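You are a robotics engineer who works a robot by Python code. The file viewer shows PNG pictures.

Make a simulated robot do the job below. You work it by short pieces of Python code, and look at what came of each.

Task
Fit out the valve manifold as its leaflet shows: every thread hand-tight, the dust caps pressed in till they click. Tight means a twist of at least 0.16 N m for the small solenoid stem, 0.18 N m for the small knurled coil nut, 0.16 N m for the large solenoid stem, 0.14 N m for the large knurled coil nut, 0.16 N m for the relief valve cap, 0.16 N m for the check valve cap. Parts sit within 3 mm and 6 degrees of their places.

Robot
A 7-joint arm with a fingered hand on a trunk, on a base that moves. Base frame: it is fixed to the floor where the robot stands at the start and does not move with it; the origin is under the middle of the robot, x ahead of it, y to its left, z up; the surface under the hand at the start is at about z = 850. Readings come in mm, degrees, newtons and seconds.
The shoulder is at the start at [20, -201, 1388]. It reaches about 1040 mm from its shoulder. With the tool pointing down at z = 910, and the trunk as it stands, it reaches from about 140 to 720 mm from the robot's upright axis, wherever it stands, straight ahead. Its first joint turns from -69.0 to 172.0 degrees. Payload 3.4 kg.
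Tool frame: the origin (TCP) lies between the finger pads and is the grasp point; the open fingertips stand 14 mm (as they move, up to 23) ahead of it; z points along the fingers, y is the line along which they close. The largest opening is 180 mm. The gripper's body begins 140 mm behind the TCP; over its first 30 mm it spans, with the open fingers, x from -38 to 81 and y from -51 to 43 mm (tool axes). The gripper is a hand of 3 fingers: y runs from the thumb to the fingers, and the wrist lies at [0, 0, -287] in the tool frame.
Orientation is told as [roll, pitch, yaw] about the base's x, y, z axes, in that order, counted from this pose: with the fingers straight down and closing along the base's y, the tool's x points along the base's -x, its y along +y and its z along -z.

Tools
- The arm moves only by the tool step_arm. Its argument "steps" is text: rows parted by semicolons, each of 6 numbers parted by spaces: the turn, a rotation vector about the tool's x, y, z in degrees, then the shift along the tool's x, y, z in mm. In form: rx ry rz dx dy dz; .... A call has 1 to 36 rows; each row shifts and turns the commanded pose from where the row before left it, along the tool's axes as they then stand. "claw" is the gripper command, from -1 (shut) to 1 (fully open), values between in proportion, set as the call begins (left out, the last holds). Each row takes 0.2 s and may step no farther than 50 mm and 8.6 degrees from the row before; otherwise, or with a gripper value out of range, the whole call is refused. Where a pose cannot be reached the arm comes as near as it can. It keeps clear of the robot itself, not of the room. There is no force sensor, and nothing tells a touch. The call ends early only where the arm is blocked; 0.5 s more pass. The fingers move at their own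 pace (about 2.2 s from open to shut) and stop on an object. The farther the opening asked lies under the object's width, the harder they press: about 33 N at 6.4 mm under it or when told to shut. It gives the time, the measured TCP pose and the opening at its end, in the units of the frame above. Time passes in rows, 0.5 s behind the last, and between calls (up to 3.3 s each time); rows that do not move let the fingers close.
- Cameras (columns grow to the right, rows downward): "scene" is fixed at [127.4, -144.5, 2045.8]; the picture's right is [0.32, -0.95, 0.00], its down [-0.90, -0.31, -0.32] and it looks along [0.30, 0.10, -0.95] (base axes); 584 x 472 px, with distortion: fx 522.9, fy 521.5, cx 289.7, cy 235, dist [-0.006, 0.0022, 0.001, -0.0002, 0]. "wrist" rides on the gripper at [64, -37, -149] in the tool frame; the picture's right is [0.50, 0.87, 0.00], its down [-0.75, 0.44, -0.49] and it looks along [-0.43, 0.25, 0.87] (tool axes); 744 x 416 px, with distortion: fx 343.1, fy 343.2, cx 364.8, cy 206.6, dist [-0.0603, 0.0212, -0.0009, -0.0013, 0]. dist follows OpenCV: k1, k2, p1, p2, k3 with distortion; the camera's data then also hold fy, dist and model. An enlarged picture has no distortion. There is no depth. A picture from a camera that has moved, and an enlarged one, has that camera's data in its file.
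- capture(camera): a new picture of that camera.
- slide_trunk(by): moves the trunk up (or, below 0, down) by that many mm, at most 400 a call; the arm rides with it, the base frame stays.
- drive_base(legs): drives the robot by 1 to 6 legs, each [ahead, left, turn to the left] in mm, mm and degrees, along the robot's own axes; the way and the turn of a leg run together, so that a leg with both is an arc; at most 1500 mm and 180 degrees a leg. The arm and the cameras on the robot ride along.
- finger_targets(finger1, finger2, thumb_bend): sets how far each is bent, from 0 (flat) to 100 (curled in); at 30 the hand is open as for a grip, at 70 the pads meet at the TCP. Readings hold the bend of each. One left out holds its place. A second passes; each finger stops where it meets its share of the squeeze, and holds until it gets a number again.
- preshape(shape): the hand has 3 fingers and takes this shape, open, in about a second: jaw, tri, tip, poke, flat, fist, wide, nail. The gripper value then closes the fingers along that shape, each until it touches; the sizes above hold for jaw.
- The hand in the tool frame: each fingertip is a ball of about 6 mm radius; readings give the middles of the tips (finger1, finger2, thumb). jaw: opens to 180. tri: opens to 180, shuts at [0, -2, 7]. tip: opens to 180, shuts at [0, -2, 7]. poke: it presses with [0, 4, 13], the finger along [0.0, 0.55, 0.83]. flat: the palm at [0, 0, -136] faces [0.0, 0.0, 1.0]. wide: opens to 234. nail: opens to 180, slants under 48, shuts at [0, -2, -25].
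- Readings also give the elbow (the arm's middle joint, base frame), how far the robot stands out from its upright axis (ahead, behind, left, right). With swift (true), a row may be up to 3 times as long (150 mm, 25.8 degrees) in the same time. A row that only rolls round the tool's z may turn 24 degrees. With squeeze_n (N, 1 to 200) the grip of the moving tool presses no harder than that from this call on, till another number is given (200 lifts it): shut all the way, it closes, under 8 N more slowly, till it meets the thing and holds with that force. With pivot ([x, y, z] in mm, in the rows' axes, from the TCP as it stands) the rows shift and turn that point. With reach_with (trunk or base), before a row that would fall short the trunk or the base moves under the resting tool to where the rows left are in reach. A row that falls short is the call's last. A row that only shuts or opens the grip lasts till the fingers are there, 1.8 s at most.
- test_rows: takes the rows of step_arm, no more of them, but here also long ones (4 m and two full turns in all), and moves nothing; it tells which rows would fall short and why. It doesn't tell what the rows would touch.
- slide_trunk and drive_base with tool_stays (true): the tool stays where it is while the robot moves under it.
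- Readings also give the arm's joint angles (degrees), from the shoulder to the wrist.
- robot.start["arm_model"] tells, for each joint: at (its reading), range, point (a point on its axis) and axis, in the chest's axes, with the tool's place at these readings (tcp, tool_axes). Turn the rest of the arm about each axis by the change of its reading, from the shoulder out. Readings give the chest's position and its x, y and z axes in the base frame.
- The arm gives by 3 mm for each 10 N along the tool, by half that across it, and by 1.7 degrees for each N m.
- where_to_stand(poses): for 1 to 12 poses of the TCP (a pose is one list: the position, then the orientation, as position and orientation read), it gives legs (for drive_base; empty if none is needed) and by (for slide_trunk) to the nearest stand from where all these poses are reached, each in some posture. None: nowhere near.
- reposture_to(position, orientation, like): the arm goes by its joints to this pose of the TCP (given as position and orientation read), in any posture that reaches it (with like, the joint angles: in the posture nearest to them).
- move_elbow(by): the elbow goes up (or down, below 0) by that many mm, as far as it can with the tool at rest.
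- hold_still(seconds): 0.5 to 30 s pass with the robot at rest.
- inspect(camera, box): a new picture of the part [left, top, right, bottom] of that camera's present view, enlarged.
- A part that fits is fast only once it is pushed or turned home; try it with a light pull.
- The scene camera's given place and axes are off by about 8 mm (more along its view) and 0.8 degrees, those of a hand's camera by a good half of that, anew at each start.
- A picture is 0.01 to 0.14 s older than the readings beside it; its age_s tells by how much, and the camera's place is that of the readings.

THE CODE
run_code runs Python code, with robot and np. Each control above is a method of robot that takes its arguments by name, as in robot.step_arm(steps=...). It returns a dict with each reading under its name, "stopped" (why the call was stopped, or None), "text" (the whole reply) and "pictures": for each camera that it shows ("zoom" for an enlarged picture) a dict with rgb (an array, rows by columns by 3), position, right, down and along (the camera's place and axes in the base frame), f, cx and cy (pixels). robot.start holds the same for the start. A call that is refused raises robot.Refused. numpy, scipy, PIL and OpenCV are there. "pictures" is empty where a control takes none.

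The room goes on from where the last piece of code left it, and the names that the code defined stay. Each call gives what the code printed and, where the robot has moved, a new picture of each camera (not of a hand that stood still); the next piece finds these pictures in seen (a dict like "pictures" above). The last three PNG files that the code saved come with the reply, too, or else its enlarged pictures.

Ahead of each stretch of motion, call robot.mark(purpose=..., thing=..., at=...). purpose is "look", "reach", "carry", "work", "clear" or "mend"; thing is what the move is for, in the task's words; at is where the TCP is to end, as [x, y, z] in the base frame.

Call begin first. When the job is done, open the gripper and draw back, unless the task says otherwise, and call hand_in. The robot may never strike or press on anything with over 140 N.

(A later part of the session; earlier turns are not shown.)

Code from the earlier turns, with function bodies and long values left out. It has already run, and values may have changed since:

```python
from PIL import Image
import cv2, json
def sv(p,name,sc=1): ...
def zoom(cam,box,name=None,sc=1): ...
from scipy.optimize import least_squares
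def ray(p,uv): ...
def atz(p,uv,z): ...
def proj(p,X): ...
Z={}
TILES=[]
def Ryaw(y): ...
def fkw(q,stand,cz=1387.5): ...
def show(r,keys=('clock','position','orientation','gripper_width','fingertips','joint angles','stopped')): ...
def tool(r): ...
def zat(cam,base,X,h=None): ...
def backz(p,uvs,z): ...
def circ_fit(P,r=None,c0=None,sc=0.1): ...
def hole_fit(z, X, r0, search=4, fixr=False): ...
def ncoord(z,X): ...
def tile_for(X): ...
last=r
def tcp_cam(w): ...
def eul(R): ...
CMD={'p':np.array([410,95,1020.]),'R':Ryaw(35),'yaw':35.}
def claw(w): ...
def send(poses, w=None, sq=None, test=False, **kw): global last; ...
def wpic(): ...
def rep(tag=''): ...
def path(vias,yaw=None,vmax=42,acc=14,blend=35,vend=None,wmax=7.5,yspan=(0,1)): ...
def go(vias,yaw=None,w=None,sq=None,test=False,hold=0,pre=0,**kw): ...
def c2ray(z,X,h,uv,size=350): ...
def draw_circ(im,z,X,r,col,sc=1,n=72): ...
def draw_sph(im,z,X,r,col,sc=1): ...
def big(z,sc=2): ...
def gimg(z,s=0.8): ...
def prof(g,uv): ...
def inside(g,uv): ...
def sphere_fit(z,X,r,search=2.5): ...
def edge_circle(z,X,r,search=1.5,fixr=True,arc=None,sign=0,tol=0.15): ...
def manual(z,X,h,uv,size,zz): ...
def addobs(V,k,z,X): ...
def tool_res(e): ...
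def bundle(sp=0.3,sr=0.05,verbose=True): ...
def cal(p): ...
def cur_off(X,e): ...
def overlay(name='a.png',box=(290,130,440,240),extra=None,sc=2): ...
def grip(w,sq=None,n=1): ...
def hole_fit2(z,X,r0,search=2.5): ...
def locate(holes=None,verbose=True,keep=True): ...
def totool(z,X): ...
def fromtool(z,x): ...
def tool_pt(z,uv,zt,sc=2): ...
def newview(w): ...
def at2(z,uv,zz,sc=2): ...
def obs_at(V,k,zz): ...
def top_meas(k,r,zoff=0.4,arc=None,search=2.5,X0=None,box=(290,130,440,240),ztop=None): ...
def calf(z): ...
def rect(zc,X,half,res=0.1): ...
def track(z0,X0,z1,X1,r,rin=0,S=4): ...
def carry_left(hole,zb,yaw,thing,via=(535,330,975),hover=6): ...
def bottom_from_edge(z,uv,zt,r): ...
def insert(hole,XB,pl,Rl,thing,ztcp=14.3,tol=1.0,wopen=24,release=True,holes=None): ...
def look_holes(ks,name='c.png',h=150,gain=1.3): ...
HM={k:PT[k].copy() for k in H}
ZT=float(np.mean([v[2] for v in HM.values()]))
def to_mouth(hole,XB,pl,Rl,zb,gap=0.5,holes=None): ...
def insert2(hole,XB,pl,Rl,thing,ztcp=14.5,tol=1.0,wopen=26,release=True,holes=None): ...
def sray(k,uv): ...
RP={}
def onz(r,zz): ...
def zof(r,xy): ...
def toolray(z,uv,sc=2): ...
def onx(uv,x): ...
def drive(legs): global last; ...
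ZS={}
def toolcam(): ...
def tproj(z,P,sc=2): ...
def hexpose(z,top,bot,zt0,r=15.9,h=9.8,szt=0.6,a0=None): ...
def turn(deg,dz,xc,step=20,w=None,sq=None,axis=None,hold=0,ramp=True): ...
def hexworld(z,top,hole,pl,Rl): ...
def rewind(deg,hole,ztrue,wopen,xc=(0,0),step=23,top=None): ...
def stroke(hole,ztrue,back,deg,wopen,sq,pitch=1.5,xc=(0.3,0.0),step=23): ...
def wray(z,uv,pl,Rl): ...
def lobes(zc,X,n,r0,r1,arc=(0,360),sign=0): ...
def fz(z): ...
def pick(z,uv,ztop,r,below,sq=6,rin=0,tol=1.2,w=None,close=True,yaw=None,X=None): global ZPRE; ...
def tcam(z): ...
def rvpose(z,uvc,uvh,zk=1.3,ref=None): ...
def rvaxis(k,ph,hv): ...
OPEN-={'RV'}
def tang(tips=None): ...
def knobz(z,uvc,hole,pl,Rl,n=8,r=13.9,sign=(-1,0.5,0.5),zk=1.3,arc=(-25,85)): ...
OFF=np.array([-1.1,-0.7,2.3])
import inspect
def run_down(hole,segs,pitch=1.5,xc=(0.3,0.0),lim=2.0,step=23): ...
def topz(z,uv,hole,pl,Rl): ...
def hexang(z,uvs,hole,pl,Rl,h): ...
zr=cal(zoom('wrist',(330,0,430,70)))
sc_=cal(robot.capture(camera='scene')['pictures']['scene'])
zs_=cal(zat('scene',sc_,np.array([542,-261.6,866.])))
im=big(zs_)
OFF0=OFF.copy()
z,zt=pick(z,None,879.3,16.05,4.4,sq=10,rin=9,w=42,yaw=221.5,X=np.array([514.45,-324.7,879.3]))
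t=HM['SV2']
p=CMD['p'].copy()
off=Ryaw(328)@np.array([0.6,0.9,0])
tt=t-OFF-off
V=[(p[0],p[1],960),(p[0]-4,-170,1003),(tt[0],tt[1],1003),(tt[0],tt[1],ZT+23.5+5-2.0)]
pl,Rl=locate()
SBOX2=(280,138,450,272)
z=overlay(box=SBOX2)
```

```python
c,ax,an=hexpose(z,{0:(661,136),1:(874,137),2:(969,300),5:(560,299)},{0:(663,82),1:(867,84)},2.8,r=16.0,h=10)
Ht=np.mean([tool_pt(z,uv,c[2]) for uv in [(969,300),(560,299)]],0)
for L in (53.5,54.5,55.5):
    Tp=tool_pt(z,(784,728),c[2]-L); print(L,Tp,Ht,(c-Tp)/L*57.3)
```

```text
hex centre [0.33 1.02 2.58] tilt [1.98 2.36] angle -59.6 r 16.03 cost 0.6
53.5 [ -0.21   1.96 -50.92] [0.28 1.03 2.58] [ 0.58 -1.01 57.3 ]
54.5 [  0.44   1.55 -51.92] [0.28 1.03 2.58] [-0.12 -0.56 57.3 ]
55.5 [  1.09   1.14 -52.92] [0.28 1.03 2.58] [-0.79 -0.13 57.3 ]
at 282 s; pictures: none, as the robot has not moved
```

```python
XB=np.array([0.25,0.85,23.3])
pl,Rl,e=to_mouth('SV2',XB,pl,Rl,23.3,gap=0.7)
if np.hypot(*e[:2])<1.5:
    p=CMD['p'].copy(); R_=CMD['R']; d=-0.75*e[:2]; dz=-(e[2]+6.9)
    send([(p+np.r_[d,dz*f],R_) for f in (0.06,0.25,0.55,0.82,1.0)])
    pl,Rl=locate(); print('after',pl+Rl@XB-HM['SV2'])
rep(); z=overlay(box=SBOX2)
```

```text
move [-0.82  0.13 -3.81]
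locate {'A': 90, 'P': 90, 'B': 90, 'T': 83} corr [-0.33 -0.41  0.41 -0.01  0.    0.02] sd [0.05 0.07 0.13] cost 0.3 
   true-cmd [-0.45  0.09  0.52] rot [ 0.17  0.02 -0.17]
err [ 0.1   0.76 -0.09]
locate {'A': 90, 'P': 90, 'B': 90, 'T': 83} corr [-0.76 -0.1   0.34  0.04  0.01  0.01] sd [0.05 0.07 0.13] cost 0.5 
   true-cmd [-0.46 -0.44  2.23] rot [ 0.14 -0.03 -0.18]
after [ 0.03 -0.35 -5.19]
 t 284.4 cmd [502.77  35.46 938.56] dev [ 0.29 -0.33  1.89] rot [ 0.1  -0.04 -0.19] read [ 0.13 -0.36  3.44] 
   w 24.0 tips [[14.4, 10.3, 6.9], [-15.2, 9.3, 6.9], [0.4, -16.5, 7.4]] q [71.9, 28.6, -91.1, 102.5, -107.9, 84.0, -154.5] yaw 328
at 284 s; pictures: scene, wrist, a.png
```

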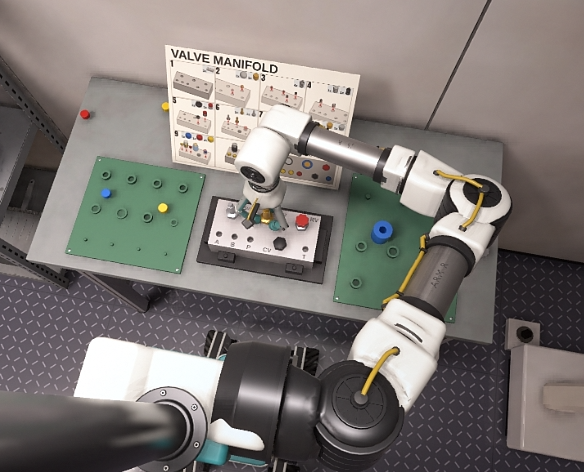

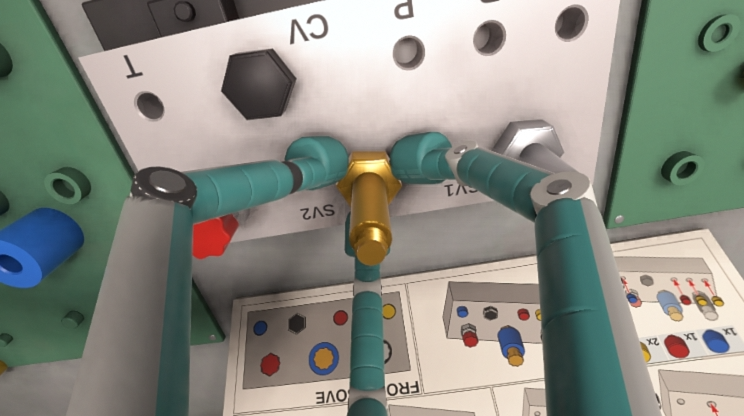

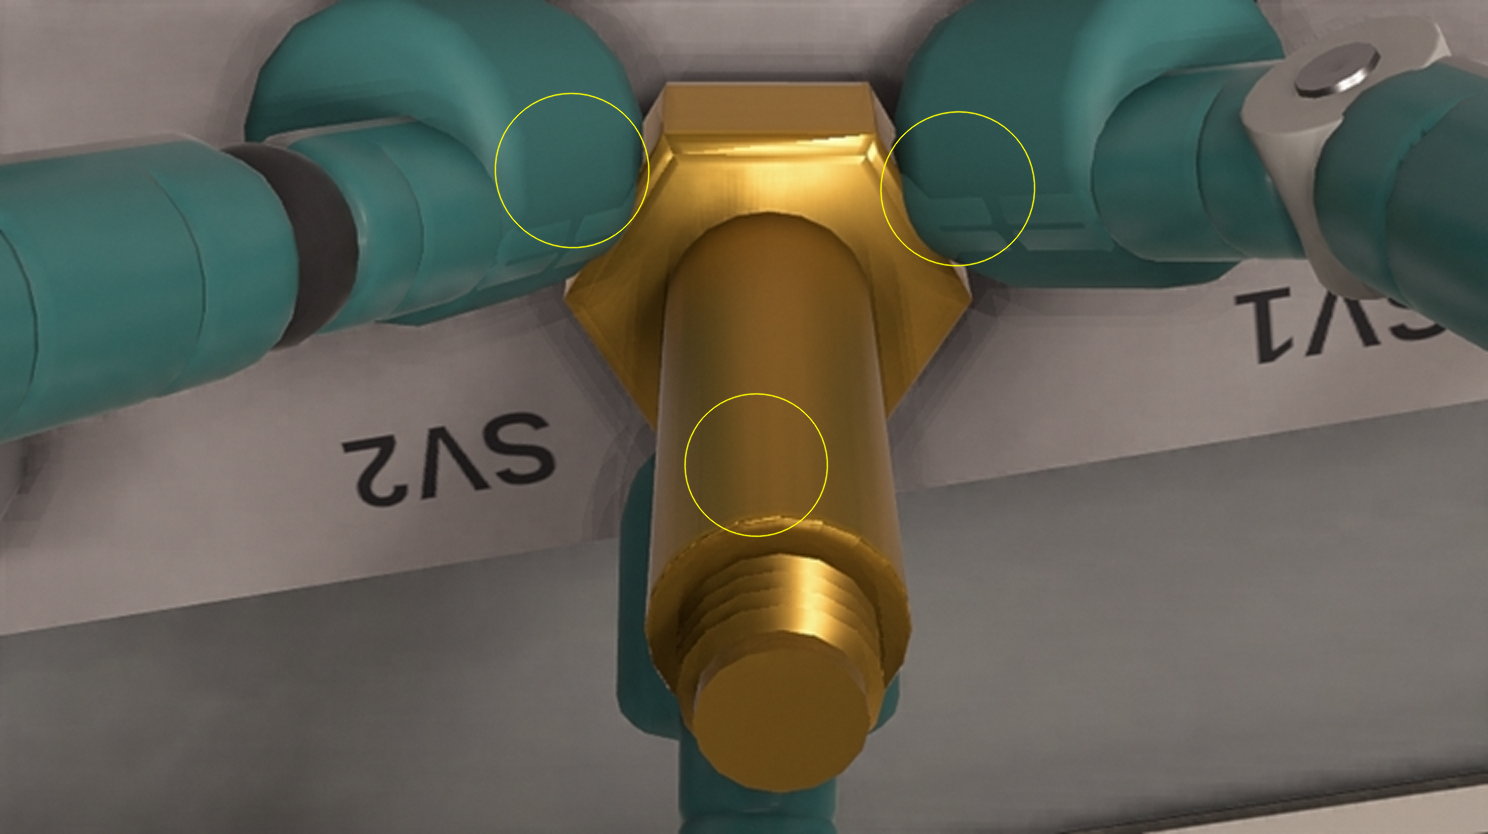

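```python
OFF[:]=[-0.8,-0.6,1.1]
topz(z,(782,718),'SV2',pl,Rl); hexang(z,[(664,135),(877,135),(972,297),(564,298)],'SV2',pl,Rl,15.3)
robot.mark(purpose='work',thing='large solenoid stem',at=[502.5,36.3,939.0])
xc=np.array([0.4,0.9])
turn(324,-1.9,xc,step=23,axis=HM['SV2']-OFF)
pl,Rl=locate(); print('tcp',pl-HM['SV2']); rep(); print(tang()); z=overlay(box=SBOX2)
```

```text
top above 69.37 lateral 0.07
hex angle [28.1 26.8 27.9 28.1] r [15.7  15.83 16.07 15.97]
locate {'A': 63, 'P': 90, 'B': 90} corr [-0.12  0.88 -0.03 -0.   -0.    0.01] sd [0.08 0.2  0.4 ] cost 0.4 
   true-cmd [-1.06 -0.82  2.36] rot [ 0.01 -0.14  0.1 ]
tcp [ 0.21 -1.09 16.35]
 t 288.0 cmd [503.79  36.01 936.66] dev [-0.94 -1.7   2.39] rot [ 0.01 -0.14  0.09] read [-0.79  0.89  2.14] 
   w 25.0 tips [[14.4, 10.3, 6.9], [-16.7, 9.3, 6.1], [0.4, -16.5, 7.4]] q [46.8, 24.6, -59.8, 103.9, -127.1, 105.5, 157.7] yaw 4
[-1.72006165897972, -0.2959637448047179]
at 288 s; pictures: scene, wrist, a.png
```

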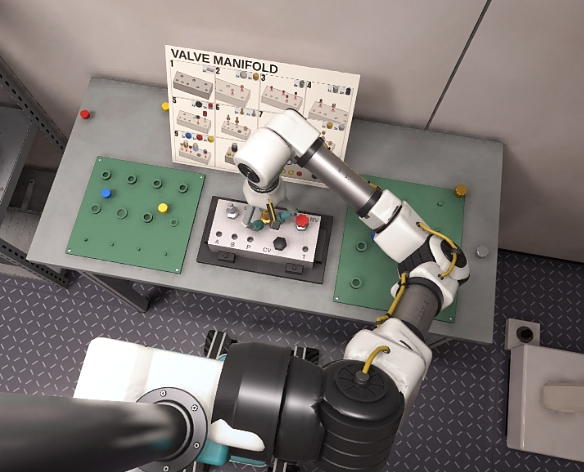

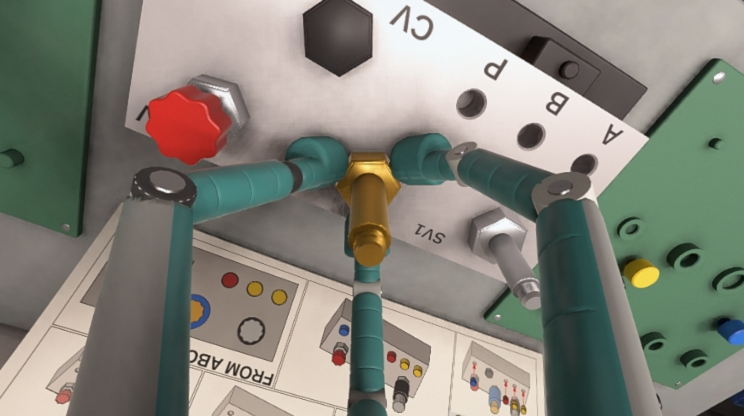

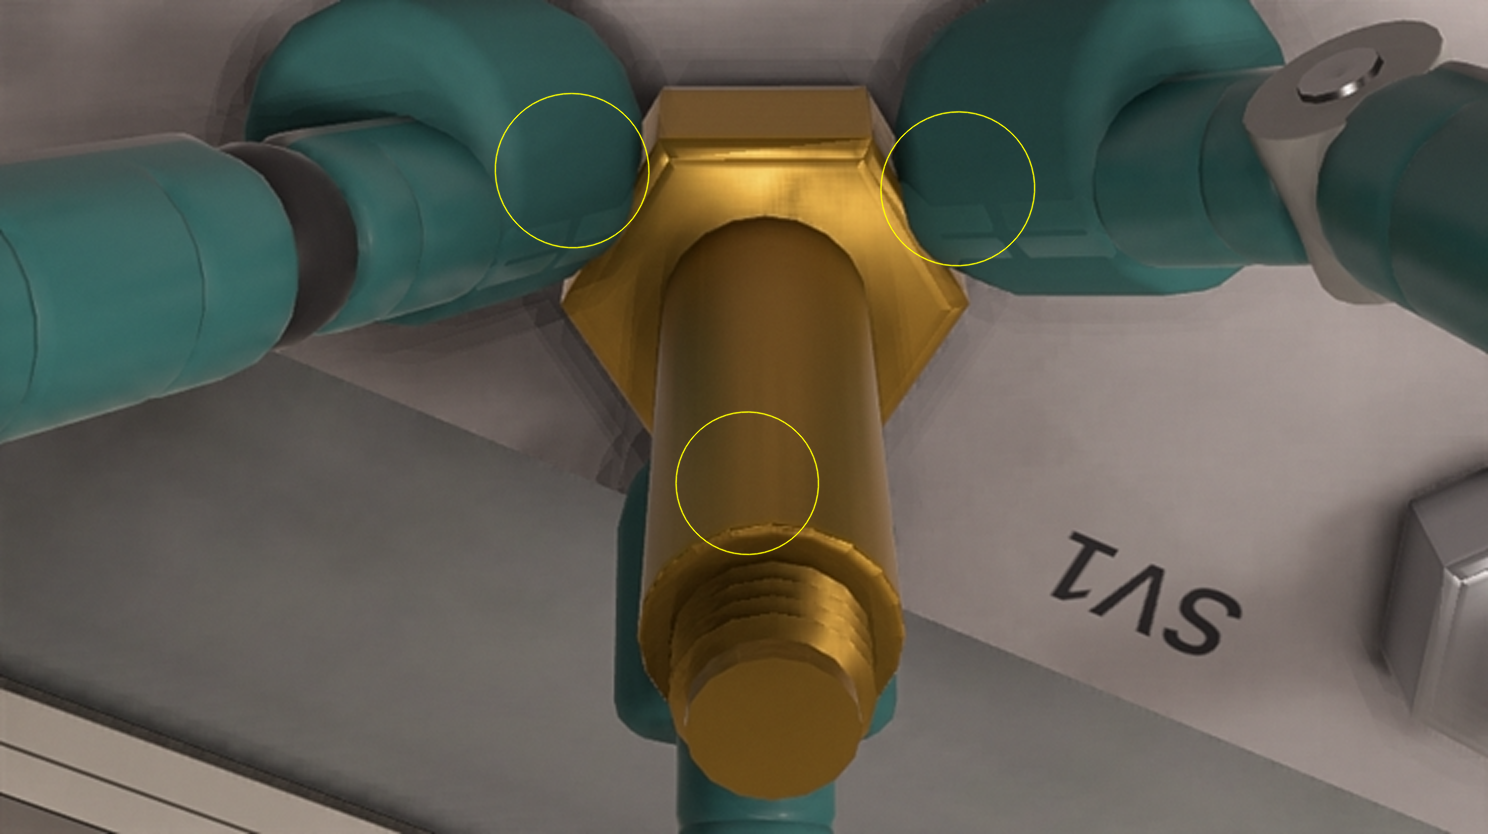

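```python
topz(z,(774,728),'SV2',pl,Rl)
rewind(300,'SV2',17.0,39,xc=(0.4,0.6)); print(last['gripper_width'],last['stopped']); grip(0,12); print(tang())
turn(300,-1.25,np.array([0.4,0.6]),step=23,axis=HM['SV2']-OFF)
pl,Rl=locate(); print('tcp',pl-HM['SV2']); rep(); print(tang()); z=overlay(box=SBOX2)
```

```text
top above 68.06 lateral 0.05
40.0 None
[-0.31121593216773036, -0.3325662851831632]
locate {'A': 65, 'P': 90, 'B': 90} corr [-0.2  -1.5  -0.18 -0.   -0.    0.04] sd [0.08 0.2  0.4 ] cost 1.0 
   true-cmd [-1.3  -0.12  1.26] rot [-0.09 -0.22 -0.01]
tcp [-0.06 -0.09 15.91]
 t 297.5 cmd [503.77  36.31 937.33] dev [-1.1   1.39  1.44] rot [-0.09 -0.22 -0.05] read [-1.37 -0.91  2.37] 
   w 25.6 tips [[14.1, 8.5, 6.8], [-16.6, 9.2, 6.6], [-0.9, -17.3, 6.3]] q [47.0, 24.5, -60.1, 103.9, -127.2, 105.4, 158.0] yaw 4
[-0.31121593216773036, -0.3325662851831632]
at 297 s; pictures: scene, wrist, a.png
```

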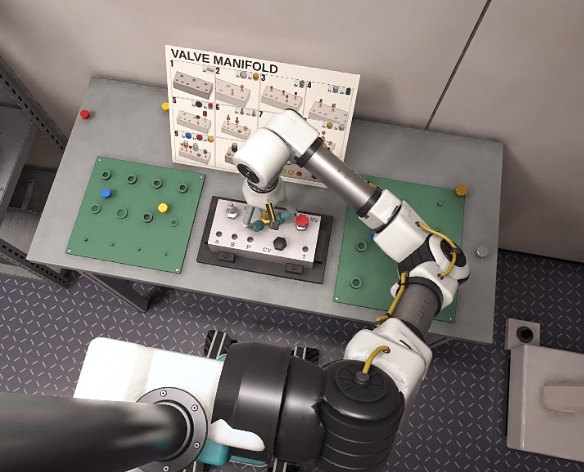

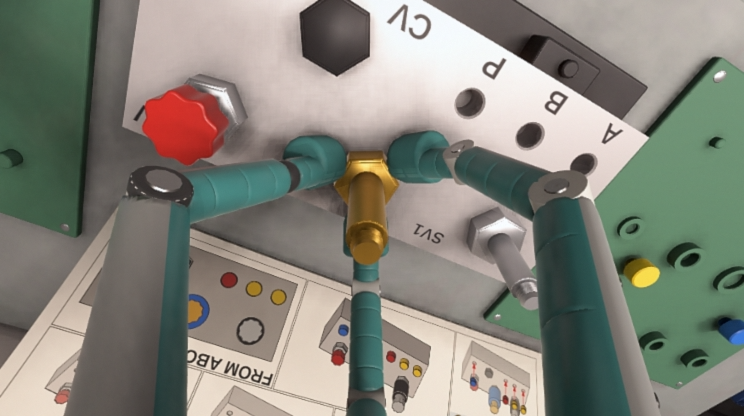

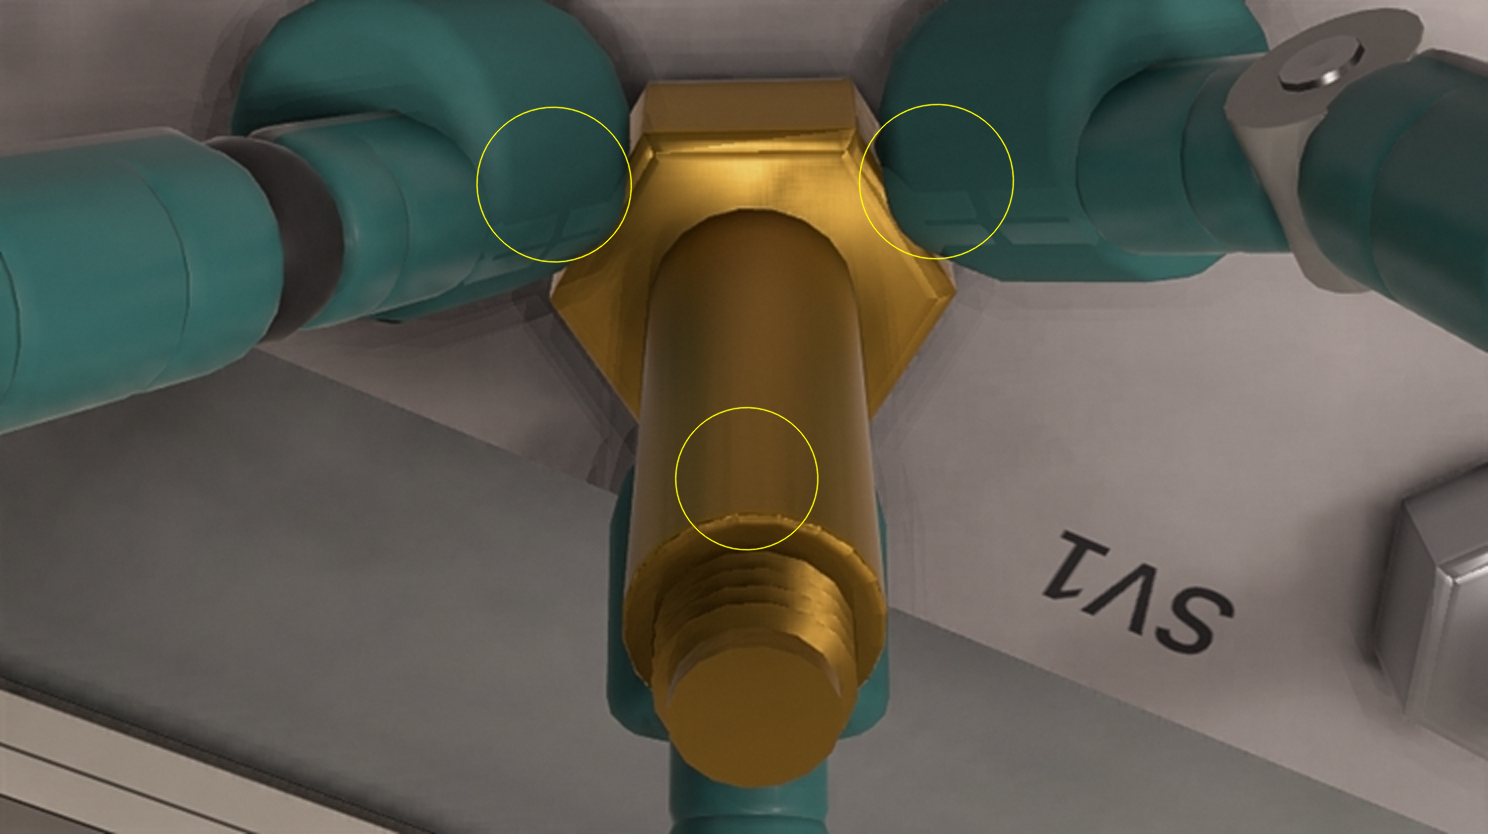

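```python
topz(z,(755,716),'SV2',pl,Rl)
rewind(300,'SV2',15.9,39,xc=(0.2,0.4)); grip(0,14); print(tang())
hit=run_down('SV2',[254,46],xc=(0.2,0.4),lim=1.8)
if not hit:
    pl,Rl=locate(); print('tcp',pl-HM['SV2'])
    rewind(300,'SV2',15.6,39,xc=(0.2,0.4)); grip(0,20); print(tang())
    hit=run_down('SV2',[115]+[23]*6,xc=(0.2,0.4),lim=1.8,pitch=1.0)
pl,Rl=locate(); print('tcp',pl-HM['SV2']); rep(); z=overlay(box=SBOX2)
```

```text
top above 66.97 lateral 0.08
[0.48878406783226946, 0.09063879557372445]
turned 254 yaw 50 tang [0.49 1.47] w 24.8 tipz [6.9, 7.2, 5.7] yawerr -0.12
turned 46 yaw 4 tang [0.49 1.47] w 24.8 tipz [6.9, 7.2, 5.7] yawerr 0.11
locate {'A': 63, 'P': 90, 'B': 90} corr [ 0.91 -1.77  0.21  0.01  0.   -0.  ] sd [0.07 0.2  0.4 ] cost 1.5 
   true-cmd [-1.06 -0.66  1.11] rot [ 0.39 -0.04  0.11]
tcp [-0.03 -0.44 14.66]
[0.4155789870753832, -0.30577136594004983]
turned 115 yaw 189 tang [ 0.88 -1.7 ] w 24.8 tipz [7.0, 6.7, 6.8] yawerr -0.39
turned 23 yaw 166 tang [1.65 1.14] w 25.1 tipz [6.6, 5.7, 6.8] yawerr -0.36
turned 23 yaw 143 tang [4.1  3.25] w 24.2 tipz [7.2, 5.7, 6.8] yawerr 0.04
locate {'A': 90, 'P': 73, 'B': 90} corr [-0.46  0.14 -1.11  0.01 -0.    0.04] sd [0.25 0.13 0.32] cost 0.8 
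   true-cmd [-1.24  0.52  1.1 ] rot [0.33 0.15 0.08]
tcp [-0.36  1.56 15.15]
 t 317.9 cmd [503.41  37.32 936.73] dev [-0.77  0.39  2.21] rot [0.32 0.15 0.04] read [-0.31  0.58  1.17] 
   w 24.2 tips [[17.2, 5.2, 7.2], [-12.9, 11.2, 5.7], [-0.3, -15.5, 6.8]] q [63.5, 28.6, -80.9, 102.5, -113.6, 90.6, 27.1] yaw 143
at 318 s; pictures: scene, wrist, a.png
```

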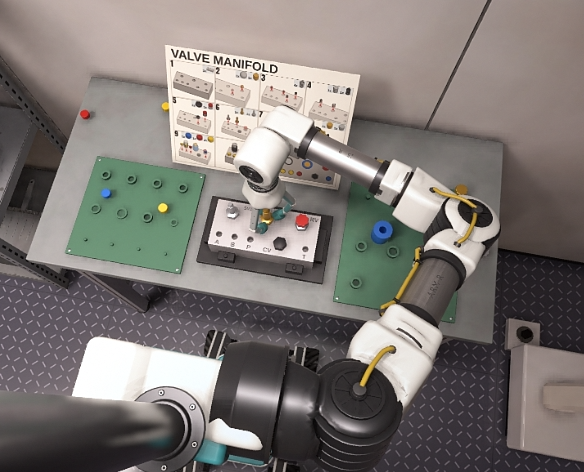

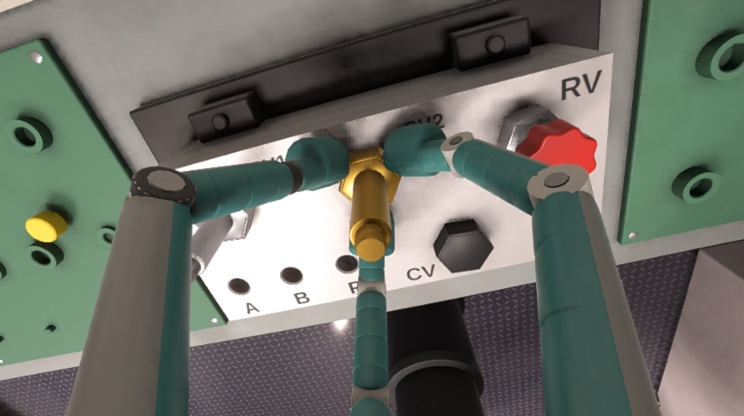

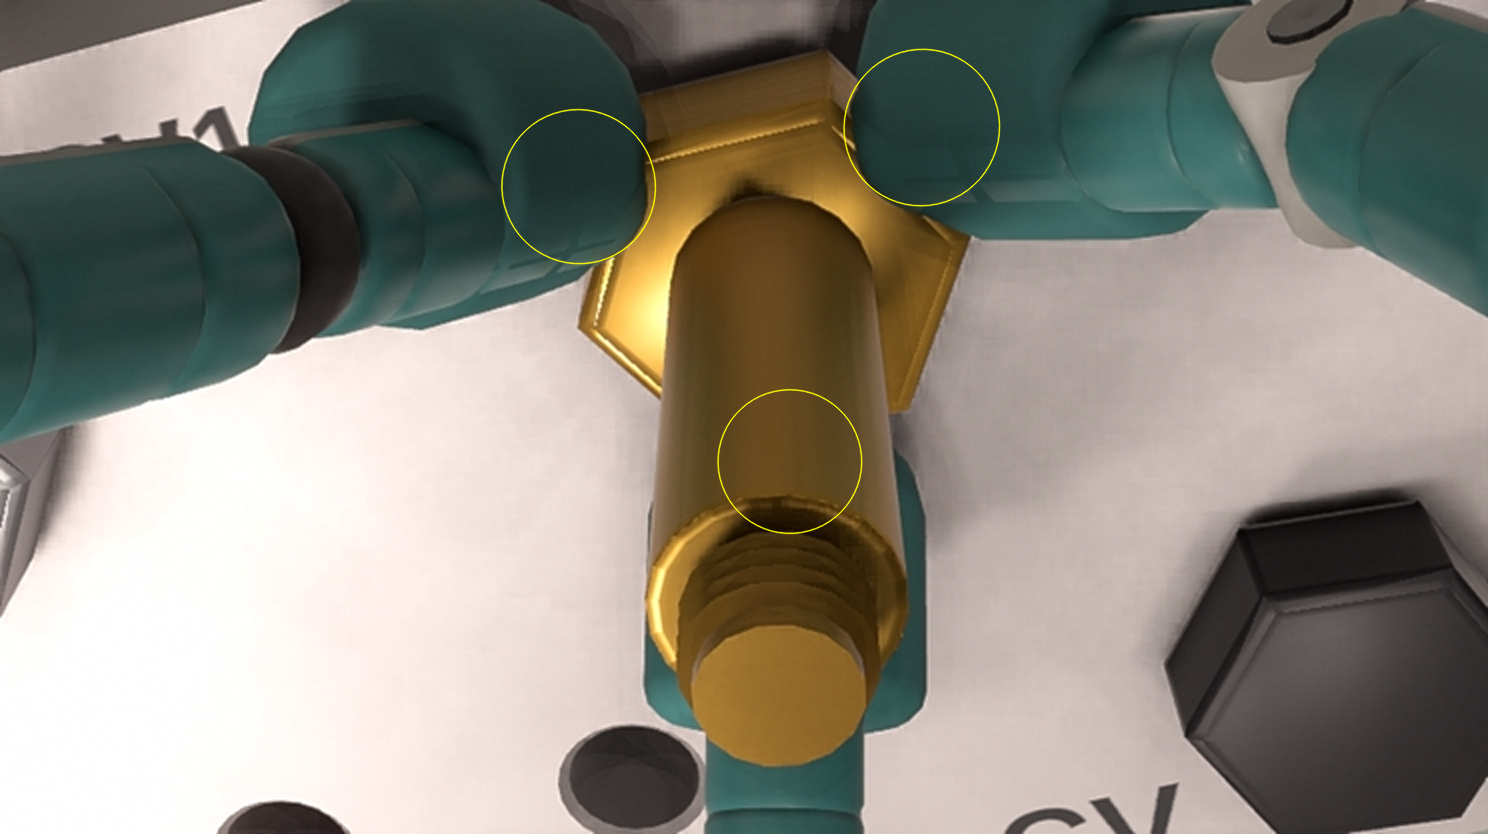

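```python
hexang(z,[(973,238),(908,410),(578,327)],'SV2',pl,Rl,10.8); topz(z,(779,695),'SV2',pl,Rl)
hit=run_down('SV2',[19],xc=(0.2,0.4),pitch=0)
pl,Rl=locate(); print('tcp',pl-HM['SV2']); rep(); z=overlay(box=SBOX2); YT=eul(Rl)[2]
```

```text
hex angle [36.4 37.2 38.3] r [16.19 16.25 15.94]
top above 65.02 lateral 0.07
turned 19 yaw 124 tang [5.52 5.24] w 24.6 tipz [7.5, 5.5, 6.8] yawerr 0.71
locate {'A': 90, 'B': 90, 'T': 63} corr [ 0.35  0.11 -0.21 -0.02 -0.01 -0.05] sd [0.1  0.15 0.15] cost 0.3 
   true-cmd [-0.89  1.19  1.15] rot [ 0.41 -0.05  0.65]
tcp [ 0.13  2.18 15.2 ]
 t 318.7 cmd [503.55  37.27 936.73] dev [-1.24  1.08  1.35] rot [ 0.43 -0.05  0.7 ] read [0.95 0.73 1.27] 
   w 24.6 tips [[17.8, 3.9, 7.5], [-12.2, 13.1, 5.5], [-0.3, -15.5, 6.8]] q [61.7, 28.4, -78.6, 102.6, -114.9, 92.2, 44.8] yaw 124
at 319 s; pictures: scene, wrist, a.png
```

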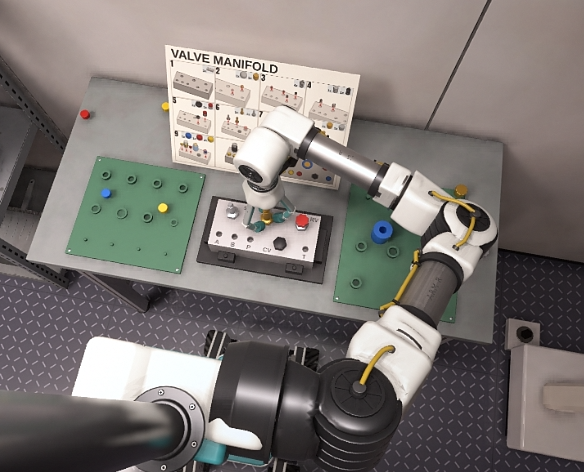

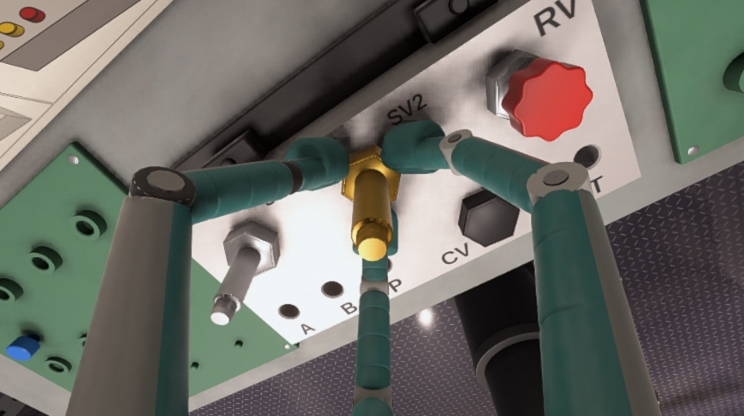

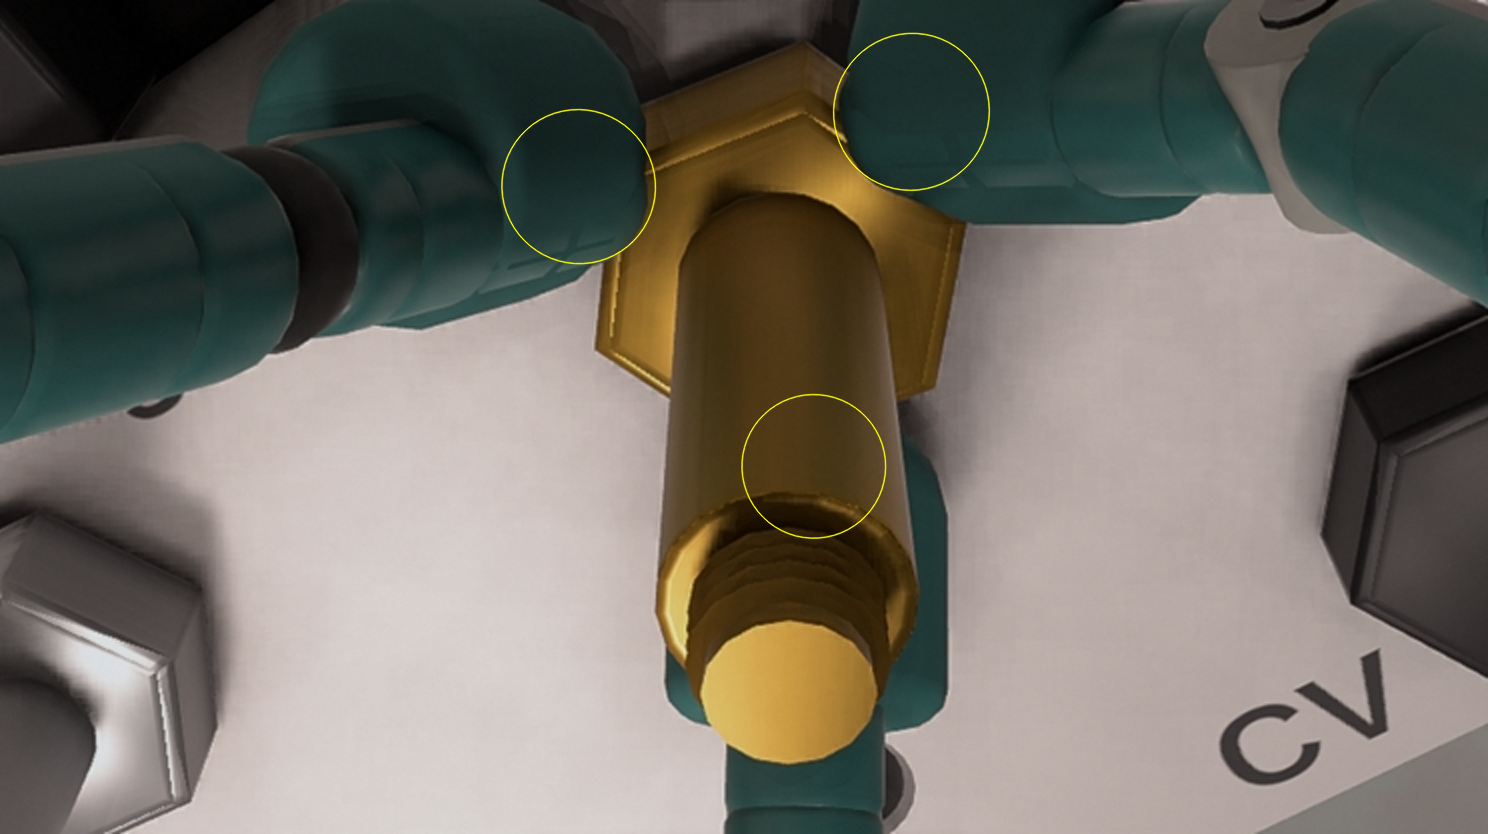

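```python
hexang(z,[(967,218),(934,387),(595,349)],'SV2',pl,Rl,10.8)
robot.mark(purpose='clear',thing='large solenoid stem',at=[502.5,36.3,938.0])
grip(41); pl,Rl=locate(); sb=YT-eul(Rl)[2]; print('spring-back',sb); rep(); z=overlay(name='b.png',box=SBOX2); ZST2=z; PST2=(pl,Rl)
S=np.array(RP['kcoil']); print(S); p=CMD['p']
V=[(p[0],p[1],1030),(S[0]+0.8,S[1]+0.6,985),(S[0]+0.8,S[1]+0.6,912)]
print(go(V,216,test=True,blend=36,vend=7,yspan=(0.1,0.9)))
if sb>0.45:
    robot.mark(purpose='reach',thing='black coil',at=[391.2,-335.5,887.0])
    go(V,216,w=54,blend=36,vend=7,yspan=(0.1,0.9)); rep()
    z=overlay(box=(280,110,450,240))
```

```text
hex angle [23.9 27.2 28.6] r [15.55 16.14 15.98]
locate {'A': 90, 'B': 90, 'T': 54} corr [-0.97 -0.02  0.45  0.04  0.01  0.02] sd [0.1  0.15 0.15] cost 0.8 
   true-cmd [-0.95 -2.23  1.97] rot [ 0.18 -0.01  0.15]
spring-back 0.5069713636667927
 t 320.1 cmd [503.55  37.27 936.73] dev [ 0.02 -2.21  1.52] rot [ 0.13 -0.02  0.12] read [-0.75 -2.47  2.47] 
   w 41.3 tips [[23.1, 12.8, 6.7], [-22.9, 14.1, 6.4], [-0.5, -26.8, 6.6]] q [61.7, 28.4, -78.6, 102.6, -114.9, 92.5, 45.3] yaw 124
[ 391.16 -335.46  888.86]
every row is in reach
fingertips at the last pose, as now bent (base frame): [[417.0, -333.0, 906.0], [380.0, -361.0, 906.0], [375.0, -314.0, 906.0]]
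 t 324.1 cmd [ 391.96 -334.86  912.  ] dev [ 0.13 -2.28  1.38] rot [ 0.16 -0.07 -0.31] read [ 0.74 -2.74  0.2 ] 
   w 53.3 tips [[27.7, 15.7, 7.7], [-28.5, 16.5, 7.4], [0.4, -32.7, 6.9]] q [50.3, 91.1, -84.4, 126.5, -111.7, 62.7, -76.6] yaw 216
at 324 s; pictures: scene, wrist, b.png, a.png
```

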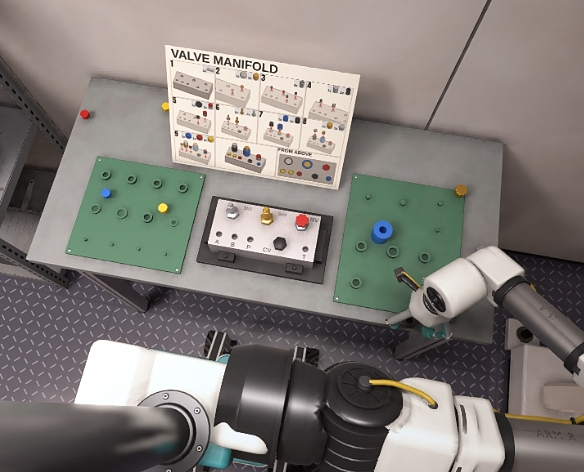

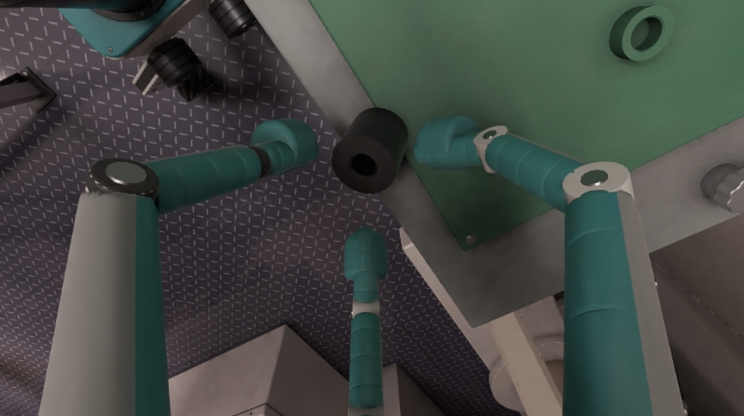

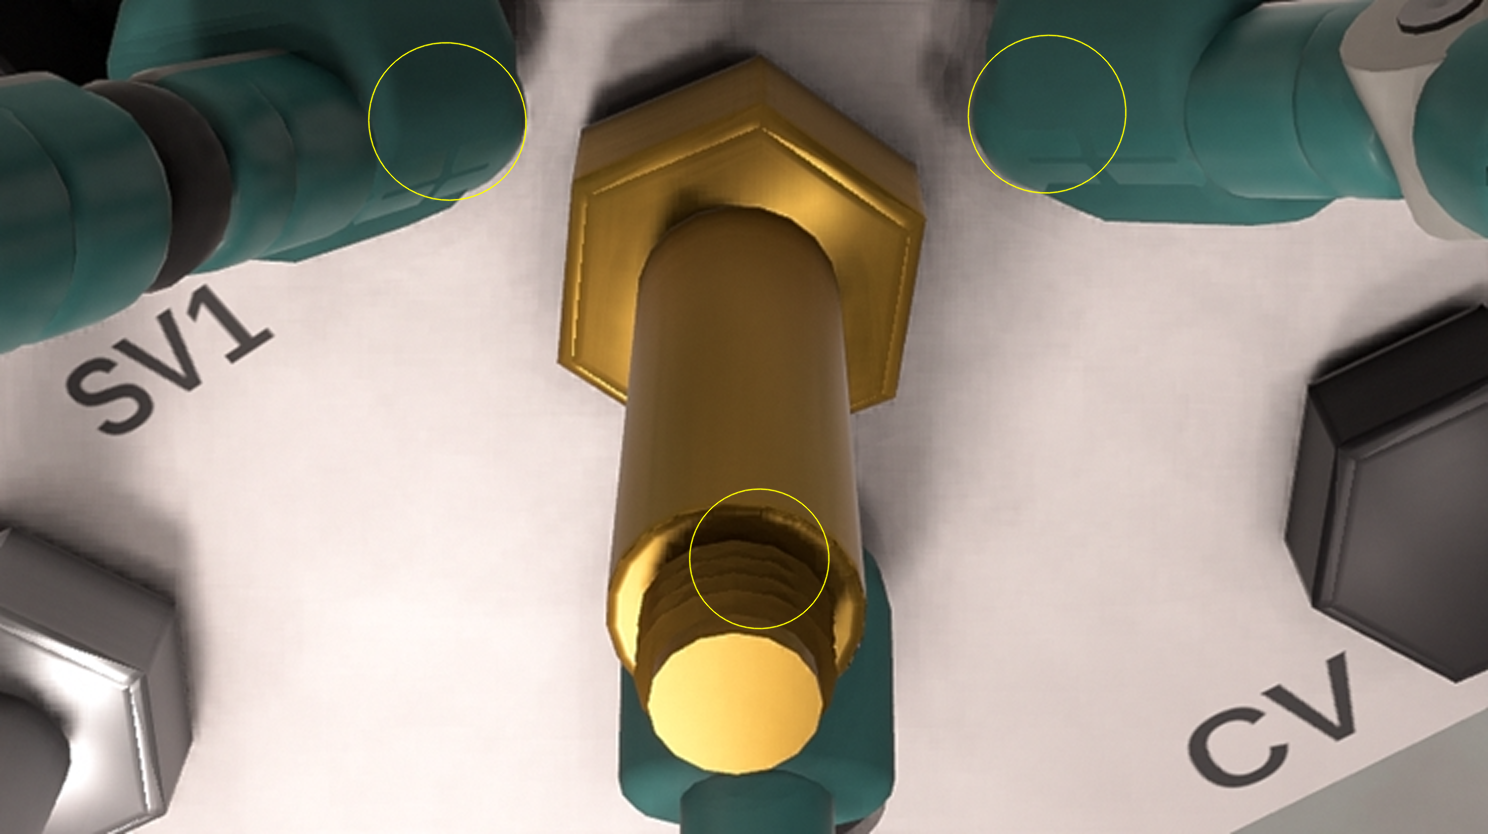

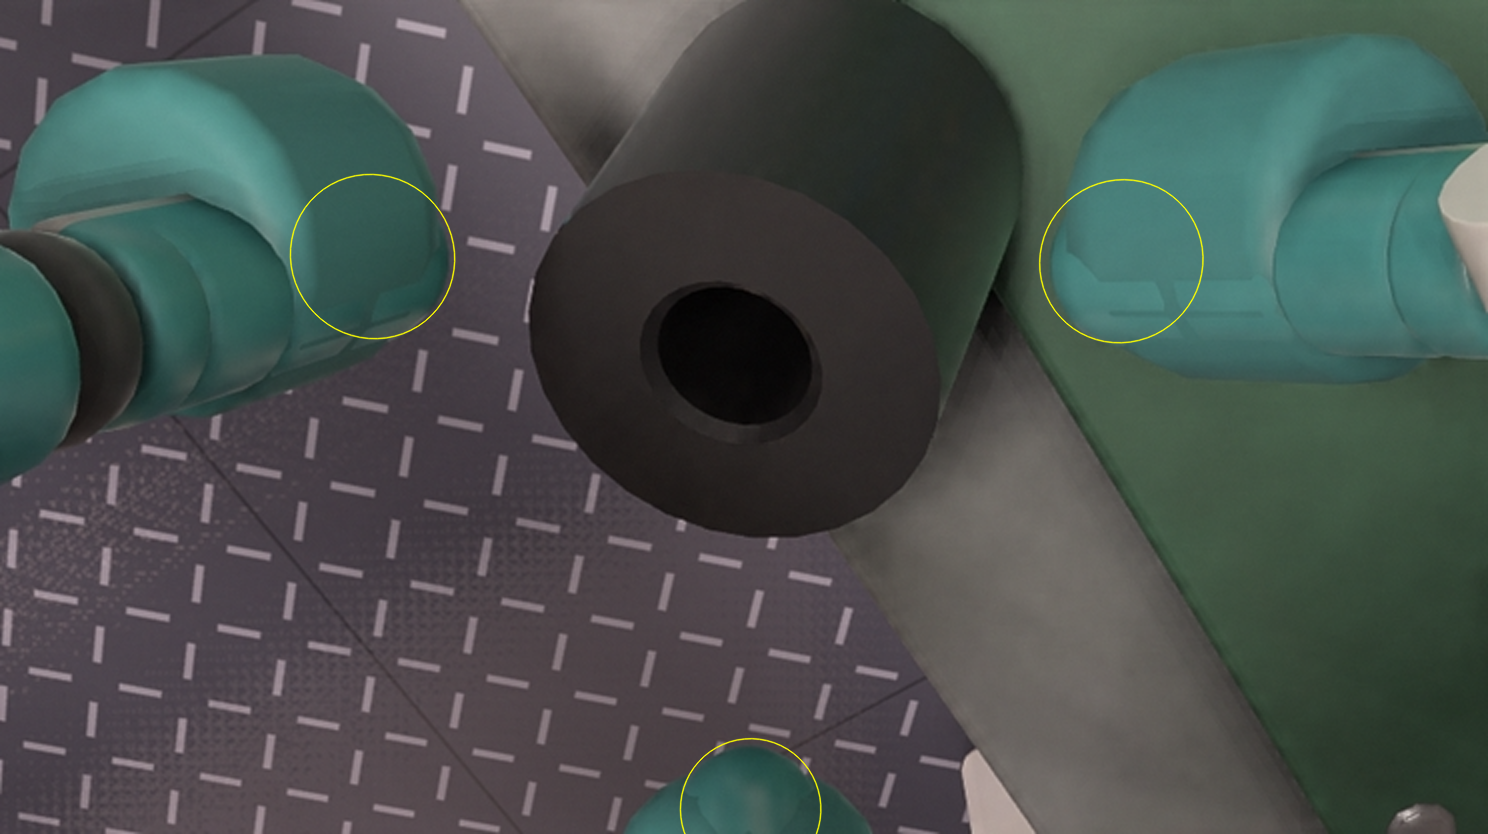

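```python
zk=zoom('wrist',(280,100,450,196)); zkc=calf(zk); print(zkc['tcp'])
g=np.clip((zk['rgb']/255.)**0.6*255,0,255).astype(np.uint8); sv(np.array(Image.fromarray(g).resize((1488,int(g.shape[0]*1488/g.shape[1])),Image.BICUBIC)),'a.png')
print(type(Z), Z.keys() if isinstance(Z,dict) else len(Z)); print(type(ZS), ZS.keys() if isinstance(ZS,dict) else len(ZS)); print(type(TILES), TILES.keys() if isinstance(TILES,dict) else len(TILES))
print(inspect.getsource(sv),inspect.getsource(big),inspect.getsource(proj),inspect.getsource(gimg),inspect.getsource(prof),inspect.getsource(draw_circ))
```

```text
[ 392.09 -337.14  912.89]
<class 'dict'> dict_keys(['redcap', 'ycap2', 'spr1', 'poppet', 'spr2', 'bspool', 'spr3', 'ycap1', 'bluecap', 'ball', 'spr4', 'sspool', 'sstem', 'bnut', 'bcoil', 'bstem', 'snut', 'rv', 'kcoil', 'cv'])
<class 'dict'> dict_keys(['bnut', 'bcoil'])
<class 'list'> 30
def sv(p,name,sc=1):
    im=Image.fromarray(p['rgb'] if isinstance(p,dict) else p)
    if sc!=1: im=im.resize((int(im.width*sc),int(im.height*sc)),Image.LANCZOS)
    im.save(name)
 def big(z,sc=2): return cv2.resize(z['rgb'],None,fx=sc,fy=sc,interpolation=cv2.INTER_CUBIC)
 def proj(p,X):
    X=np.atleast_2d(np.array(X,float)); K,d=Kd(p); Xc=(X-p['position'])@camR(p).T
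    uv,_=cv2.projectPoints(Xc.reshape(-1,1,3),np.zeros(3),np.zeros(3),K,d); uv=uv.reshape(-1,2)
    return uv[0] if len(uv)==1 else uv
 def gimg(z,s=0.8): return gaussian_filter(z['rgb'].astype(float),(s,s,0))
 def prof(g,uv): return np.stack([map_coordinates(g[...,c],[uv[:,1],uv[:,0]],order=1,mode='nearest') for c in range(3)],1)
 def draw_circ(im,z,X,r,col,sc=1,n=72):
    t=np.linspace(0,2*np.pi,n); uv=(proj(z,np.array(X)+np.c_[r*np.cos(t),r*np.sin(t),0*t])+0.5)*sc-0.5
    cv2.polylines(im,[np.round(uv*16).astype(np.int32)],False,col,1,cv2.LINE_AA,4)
at 324 s; pictures: a.png
```

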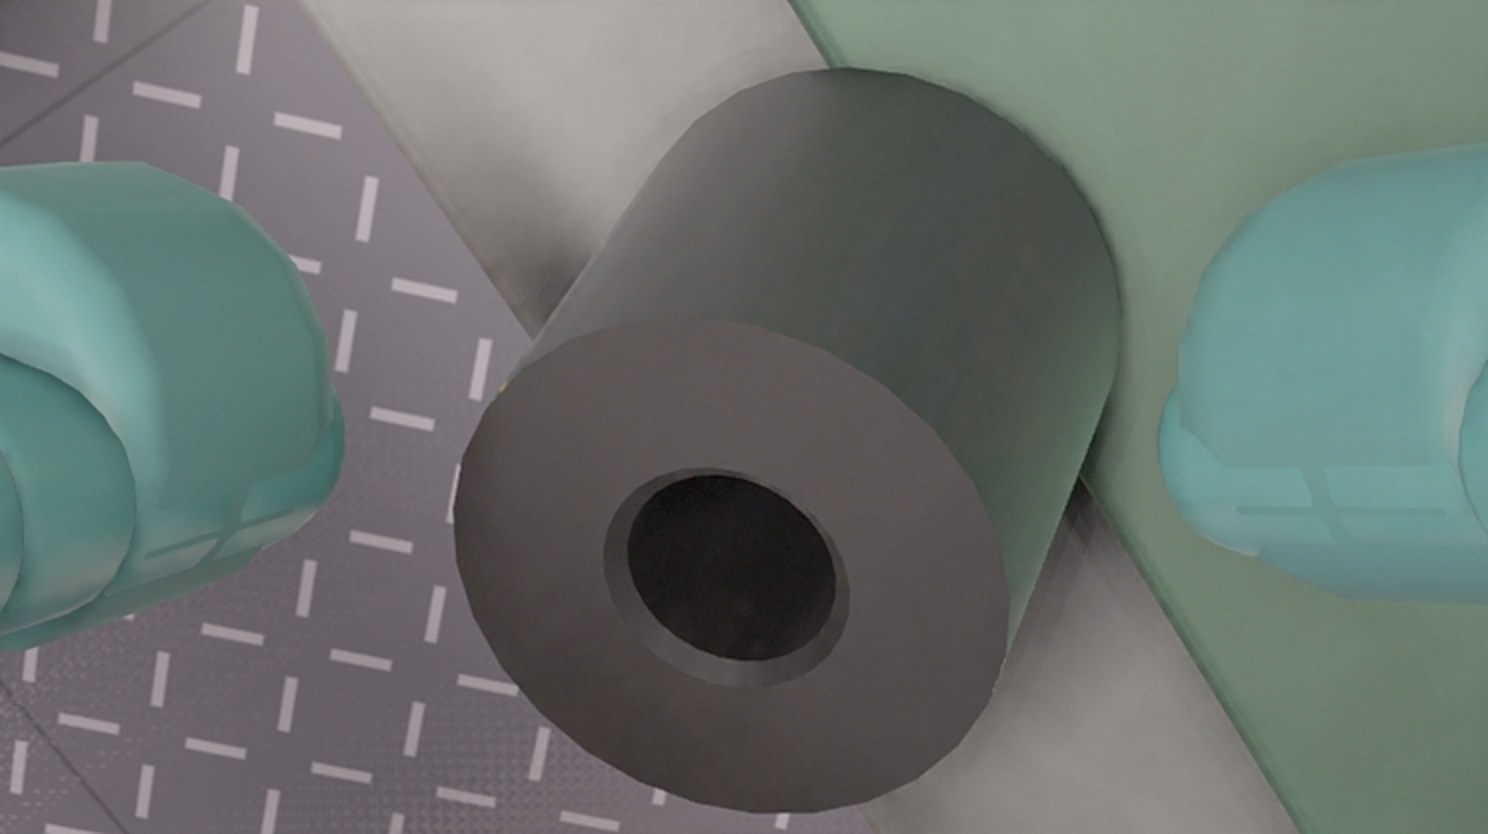

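```python
def u1(uv): return (np.array(uv,float)+0.5)/2-0.5
TO=[(454,520),(470,430),(510,377),(570,342),(660,319),(740,322),(830,352),(900,398),(965,470),(1003,560),(1007,650),(990,700),(955,750),(900,787),(830,811),(760,812),(680,793),(600,757),(530,695),(480,615)]
TI=[(604,555),(625,497),(700,467),(780,485),(835,540),(850,600),(820,660),(750,686),(680,668),(625,620)]
BO=[(700,118),(750,87),(830,67),(905,74),(990,108),(1060,165),(1105,235),(1120,320),(1115,375)]
def rad(zc,uvs,c,n):
    out=[]
    for uv in uvs:
        o,v=ray(zc,u1(uv)); X=o+v*((c-o)@n)/(v@n); out.append(np.linalg.norm(X-c))
    return np.array(out)
def nv(a,b): n=np.array([a,b,1.]); return n/np.linalg.norm(n)
def f(x):
    c=x[:3]; n=nv(x[3],x[4]); R,ri,L=x[5:8]; b=c-L*n; low=b[2]-R*np.hypot(n[0],n[1])
    return np.r_[(rad(zkc,TO,c,n)-R)/0.15,(rad(zkc,TI,c,n)-ri)/0.15,(rad(zkc,BO,b,n)-R)/0.15,(low-850.7)/0.3]
s=least_squares(f,[391,-335,890,-0.3,0,17.5,7.5,33]); x=s.x; n=nv(x[3],x[4])
print(x,'tilt %.1f az %.1f'%(np.degrees(np.arccos(n[2])),np.degrees(np.arctan2(n[1],n[0]))),'cost',s.cost,np.sqrt(np.diag(np.linalg.inv(s.jac.T@s.jac))))
KC=dict(c=x[:3],n=n,R=x[5],L=x[7])
def draw_c3(im,z,c,n,r,col,sc=2):
    a=np.cross(n,[0,1,0]); a/=np.linalg.norm(a); b=np.cross(n,a); t=np.linspace(0,2*np.pi,72)
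    uv=(proj(z,c+r*np.outer(np.cos(t),a)+r*np.outer(np.sin(t),b))+0.5)*sc-0.5; cv2.polylines(im,[np.round(uv*16).astype(np.int32)],False,col,1,cv2.LINE_AA,4)
zs_=cal(Z['kcoil']); im=big(zs_); draw_c3(im,zs_,x[:3],n,x[5],(0,255,0)); draw_c3(im,zs_,x[:3],n,x[6],(0,255,0)); draw_c3(im,zs_,x[:3]-x[7]*n,n,x[5],(255,0,0)); sv(im,'b.png')
im=big(zkc); draw_c3(im,zkc,x[:3],n,x[5],(0,255,0)); draw_c3(im,zkc,x[:3],n,x[6],(0,255,0)); draw_c3(im,zkc,x[:3]-x[7]*n,n,x[5],(255,0,0)); sv(im,'a.png')
print('mat edge',at2(zkc,(790,3),858.6),at2(zkc,(1300,830),858.6),'bench edge',at2(zkc,(300,3),850.7),at2(zkc,(875,830),850.7))
```

```text
[ 391.29 -334.94  890.25   -0.36   -0.06   17.96    8.     35.55] tilt 19.9 az -171.2 cost 9.597395425655266 [0.07 0.14 0.37 0.   0.   0.07 0.06 0.34]
mat edge [ 406.66 -310.98  858.6 ] [ 417.48 -383.95  858.6 ] bench edge [ 375.13 -298.63  850.7 ] [ 386.33 -374.43  850.7 ]
at 324 s; pictures: b.png, a.png
```

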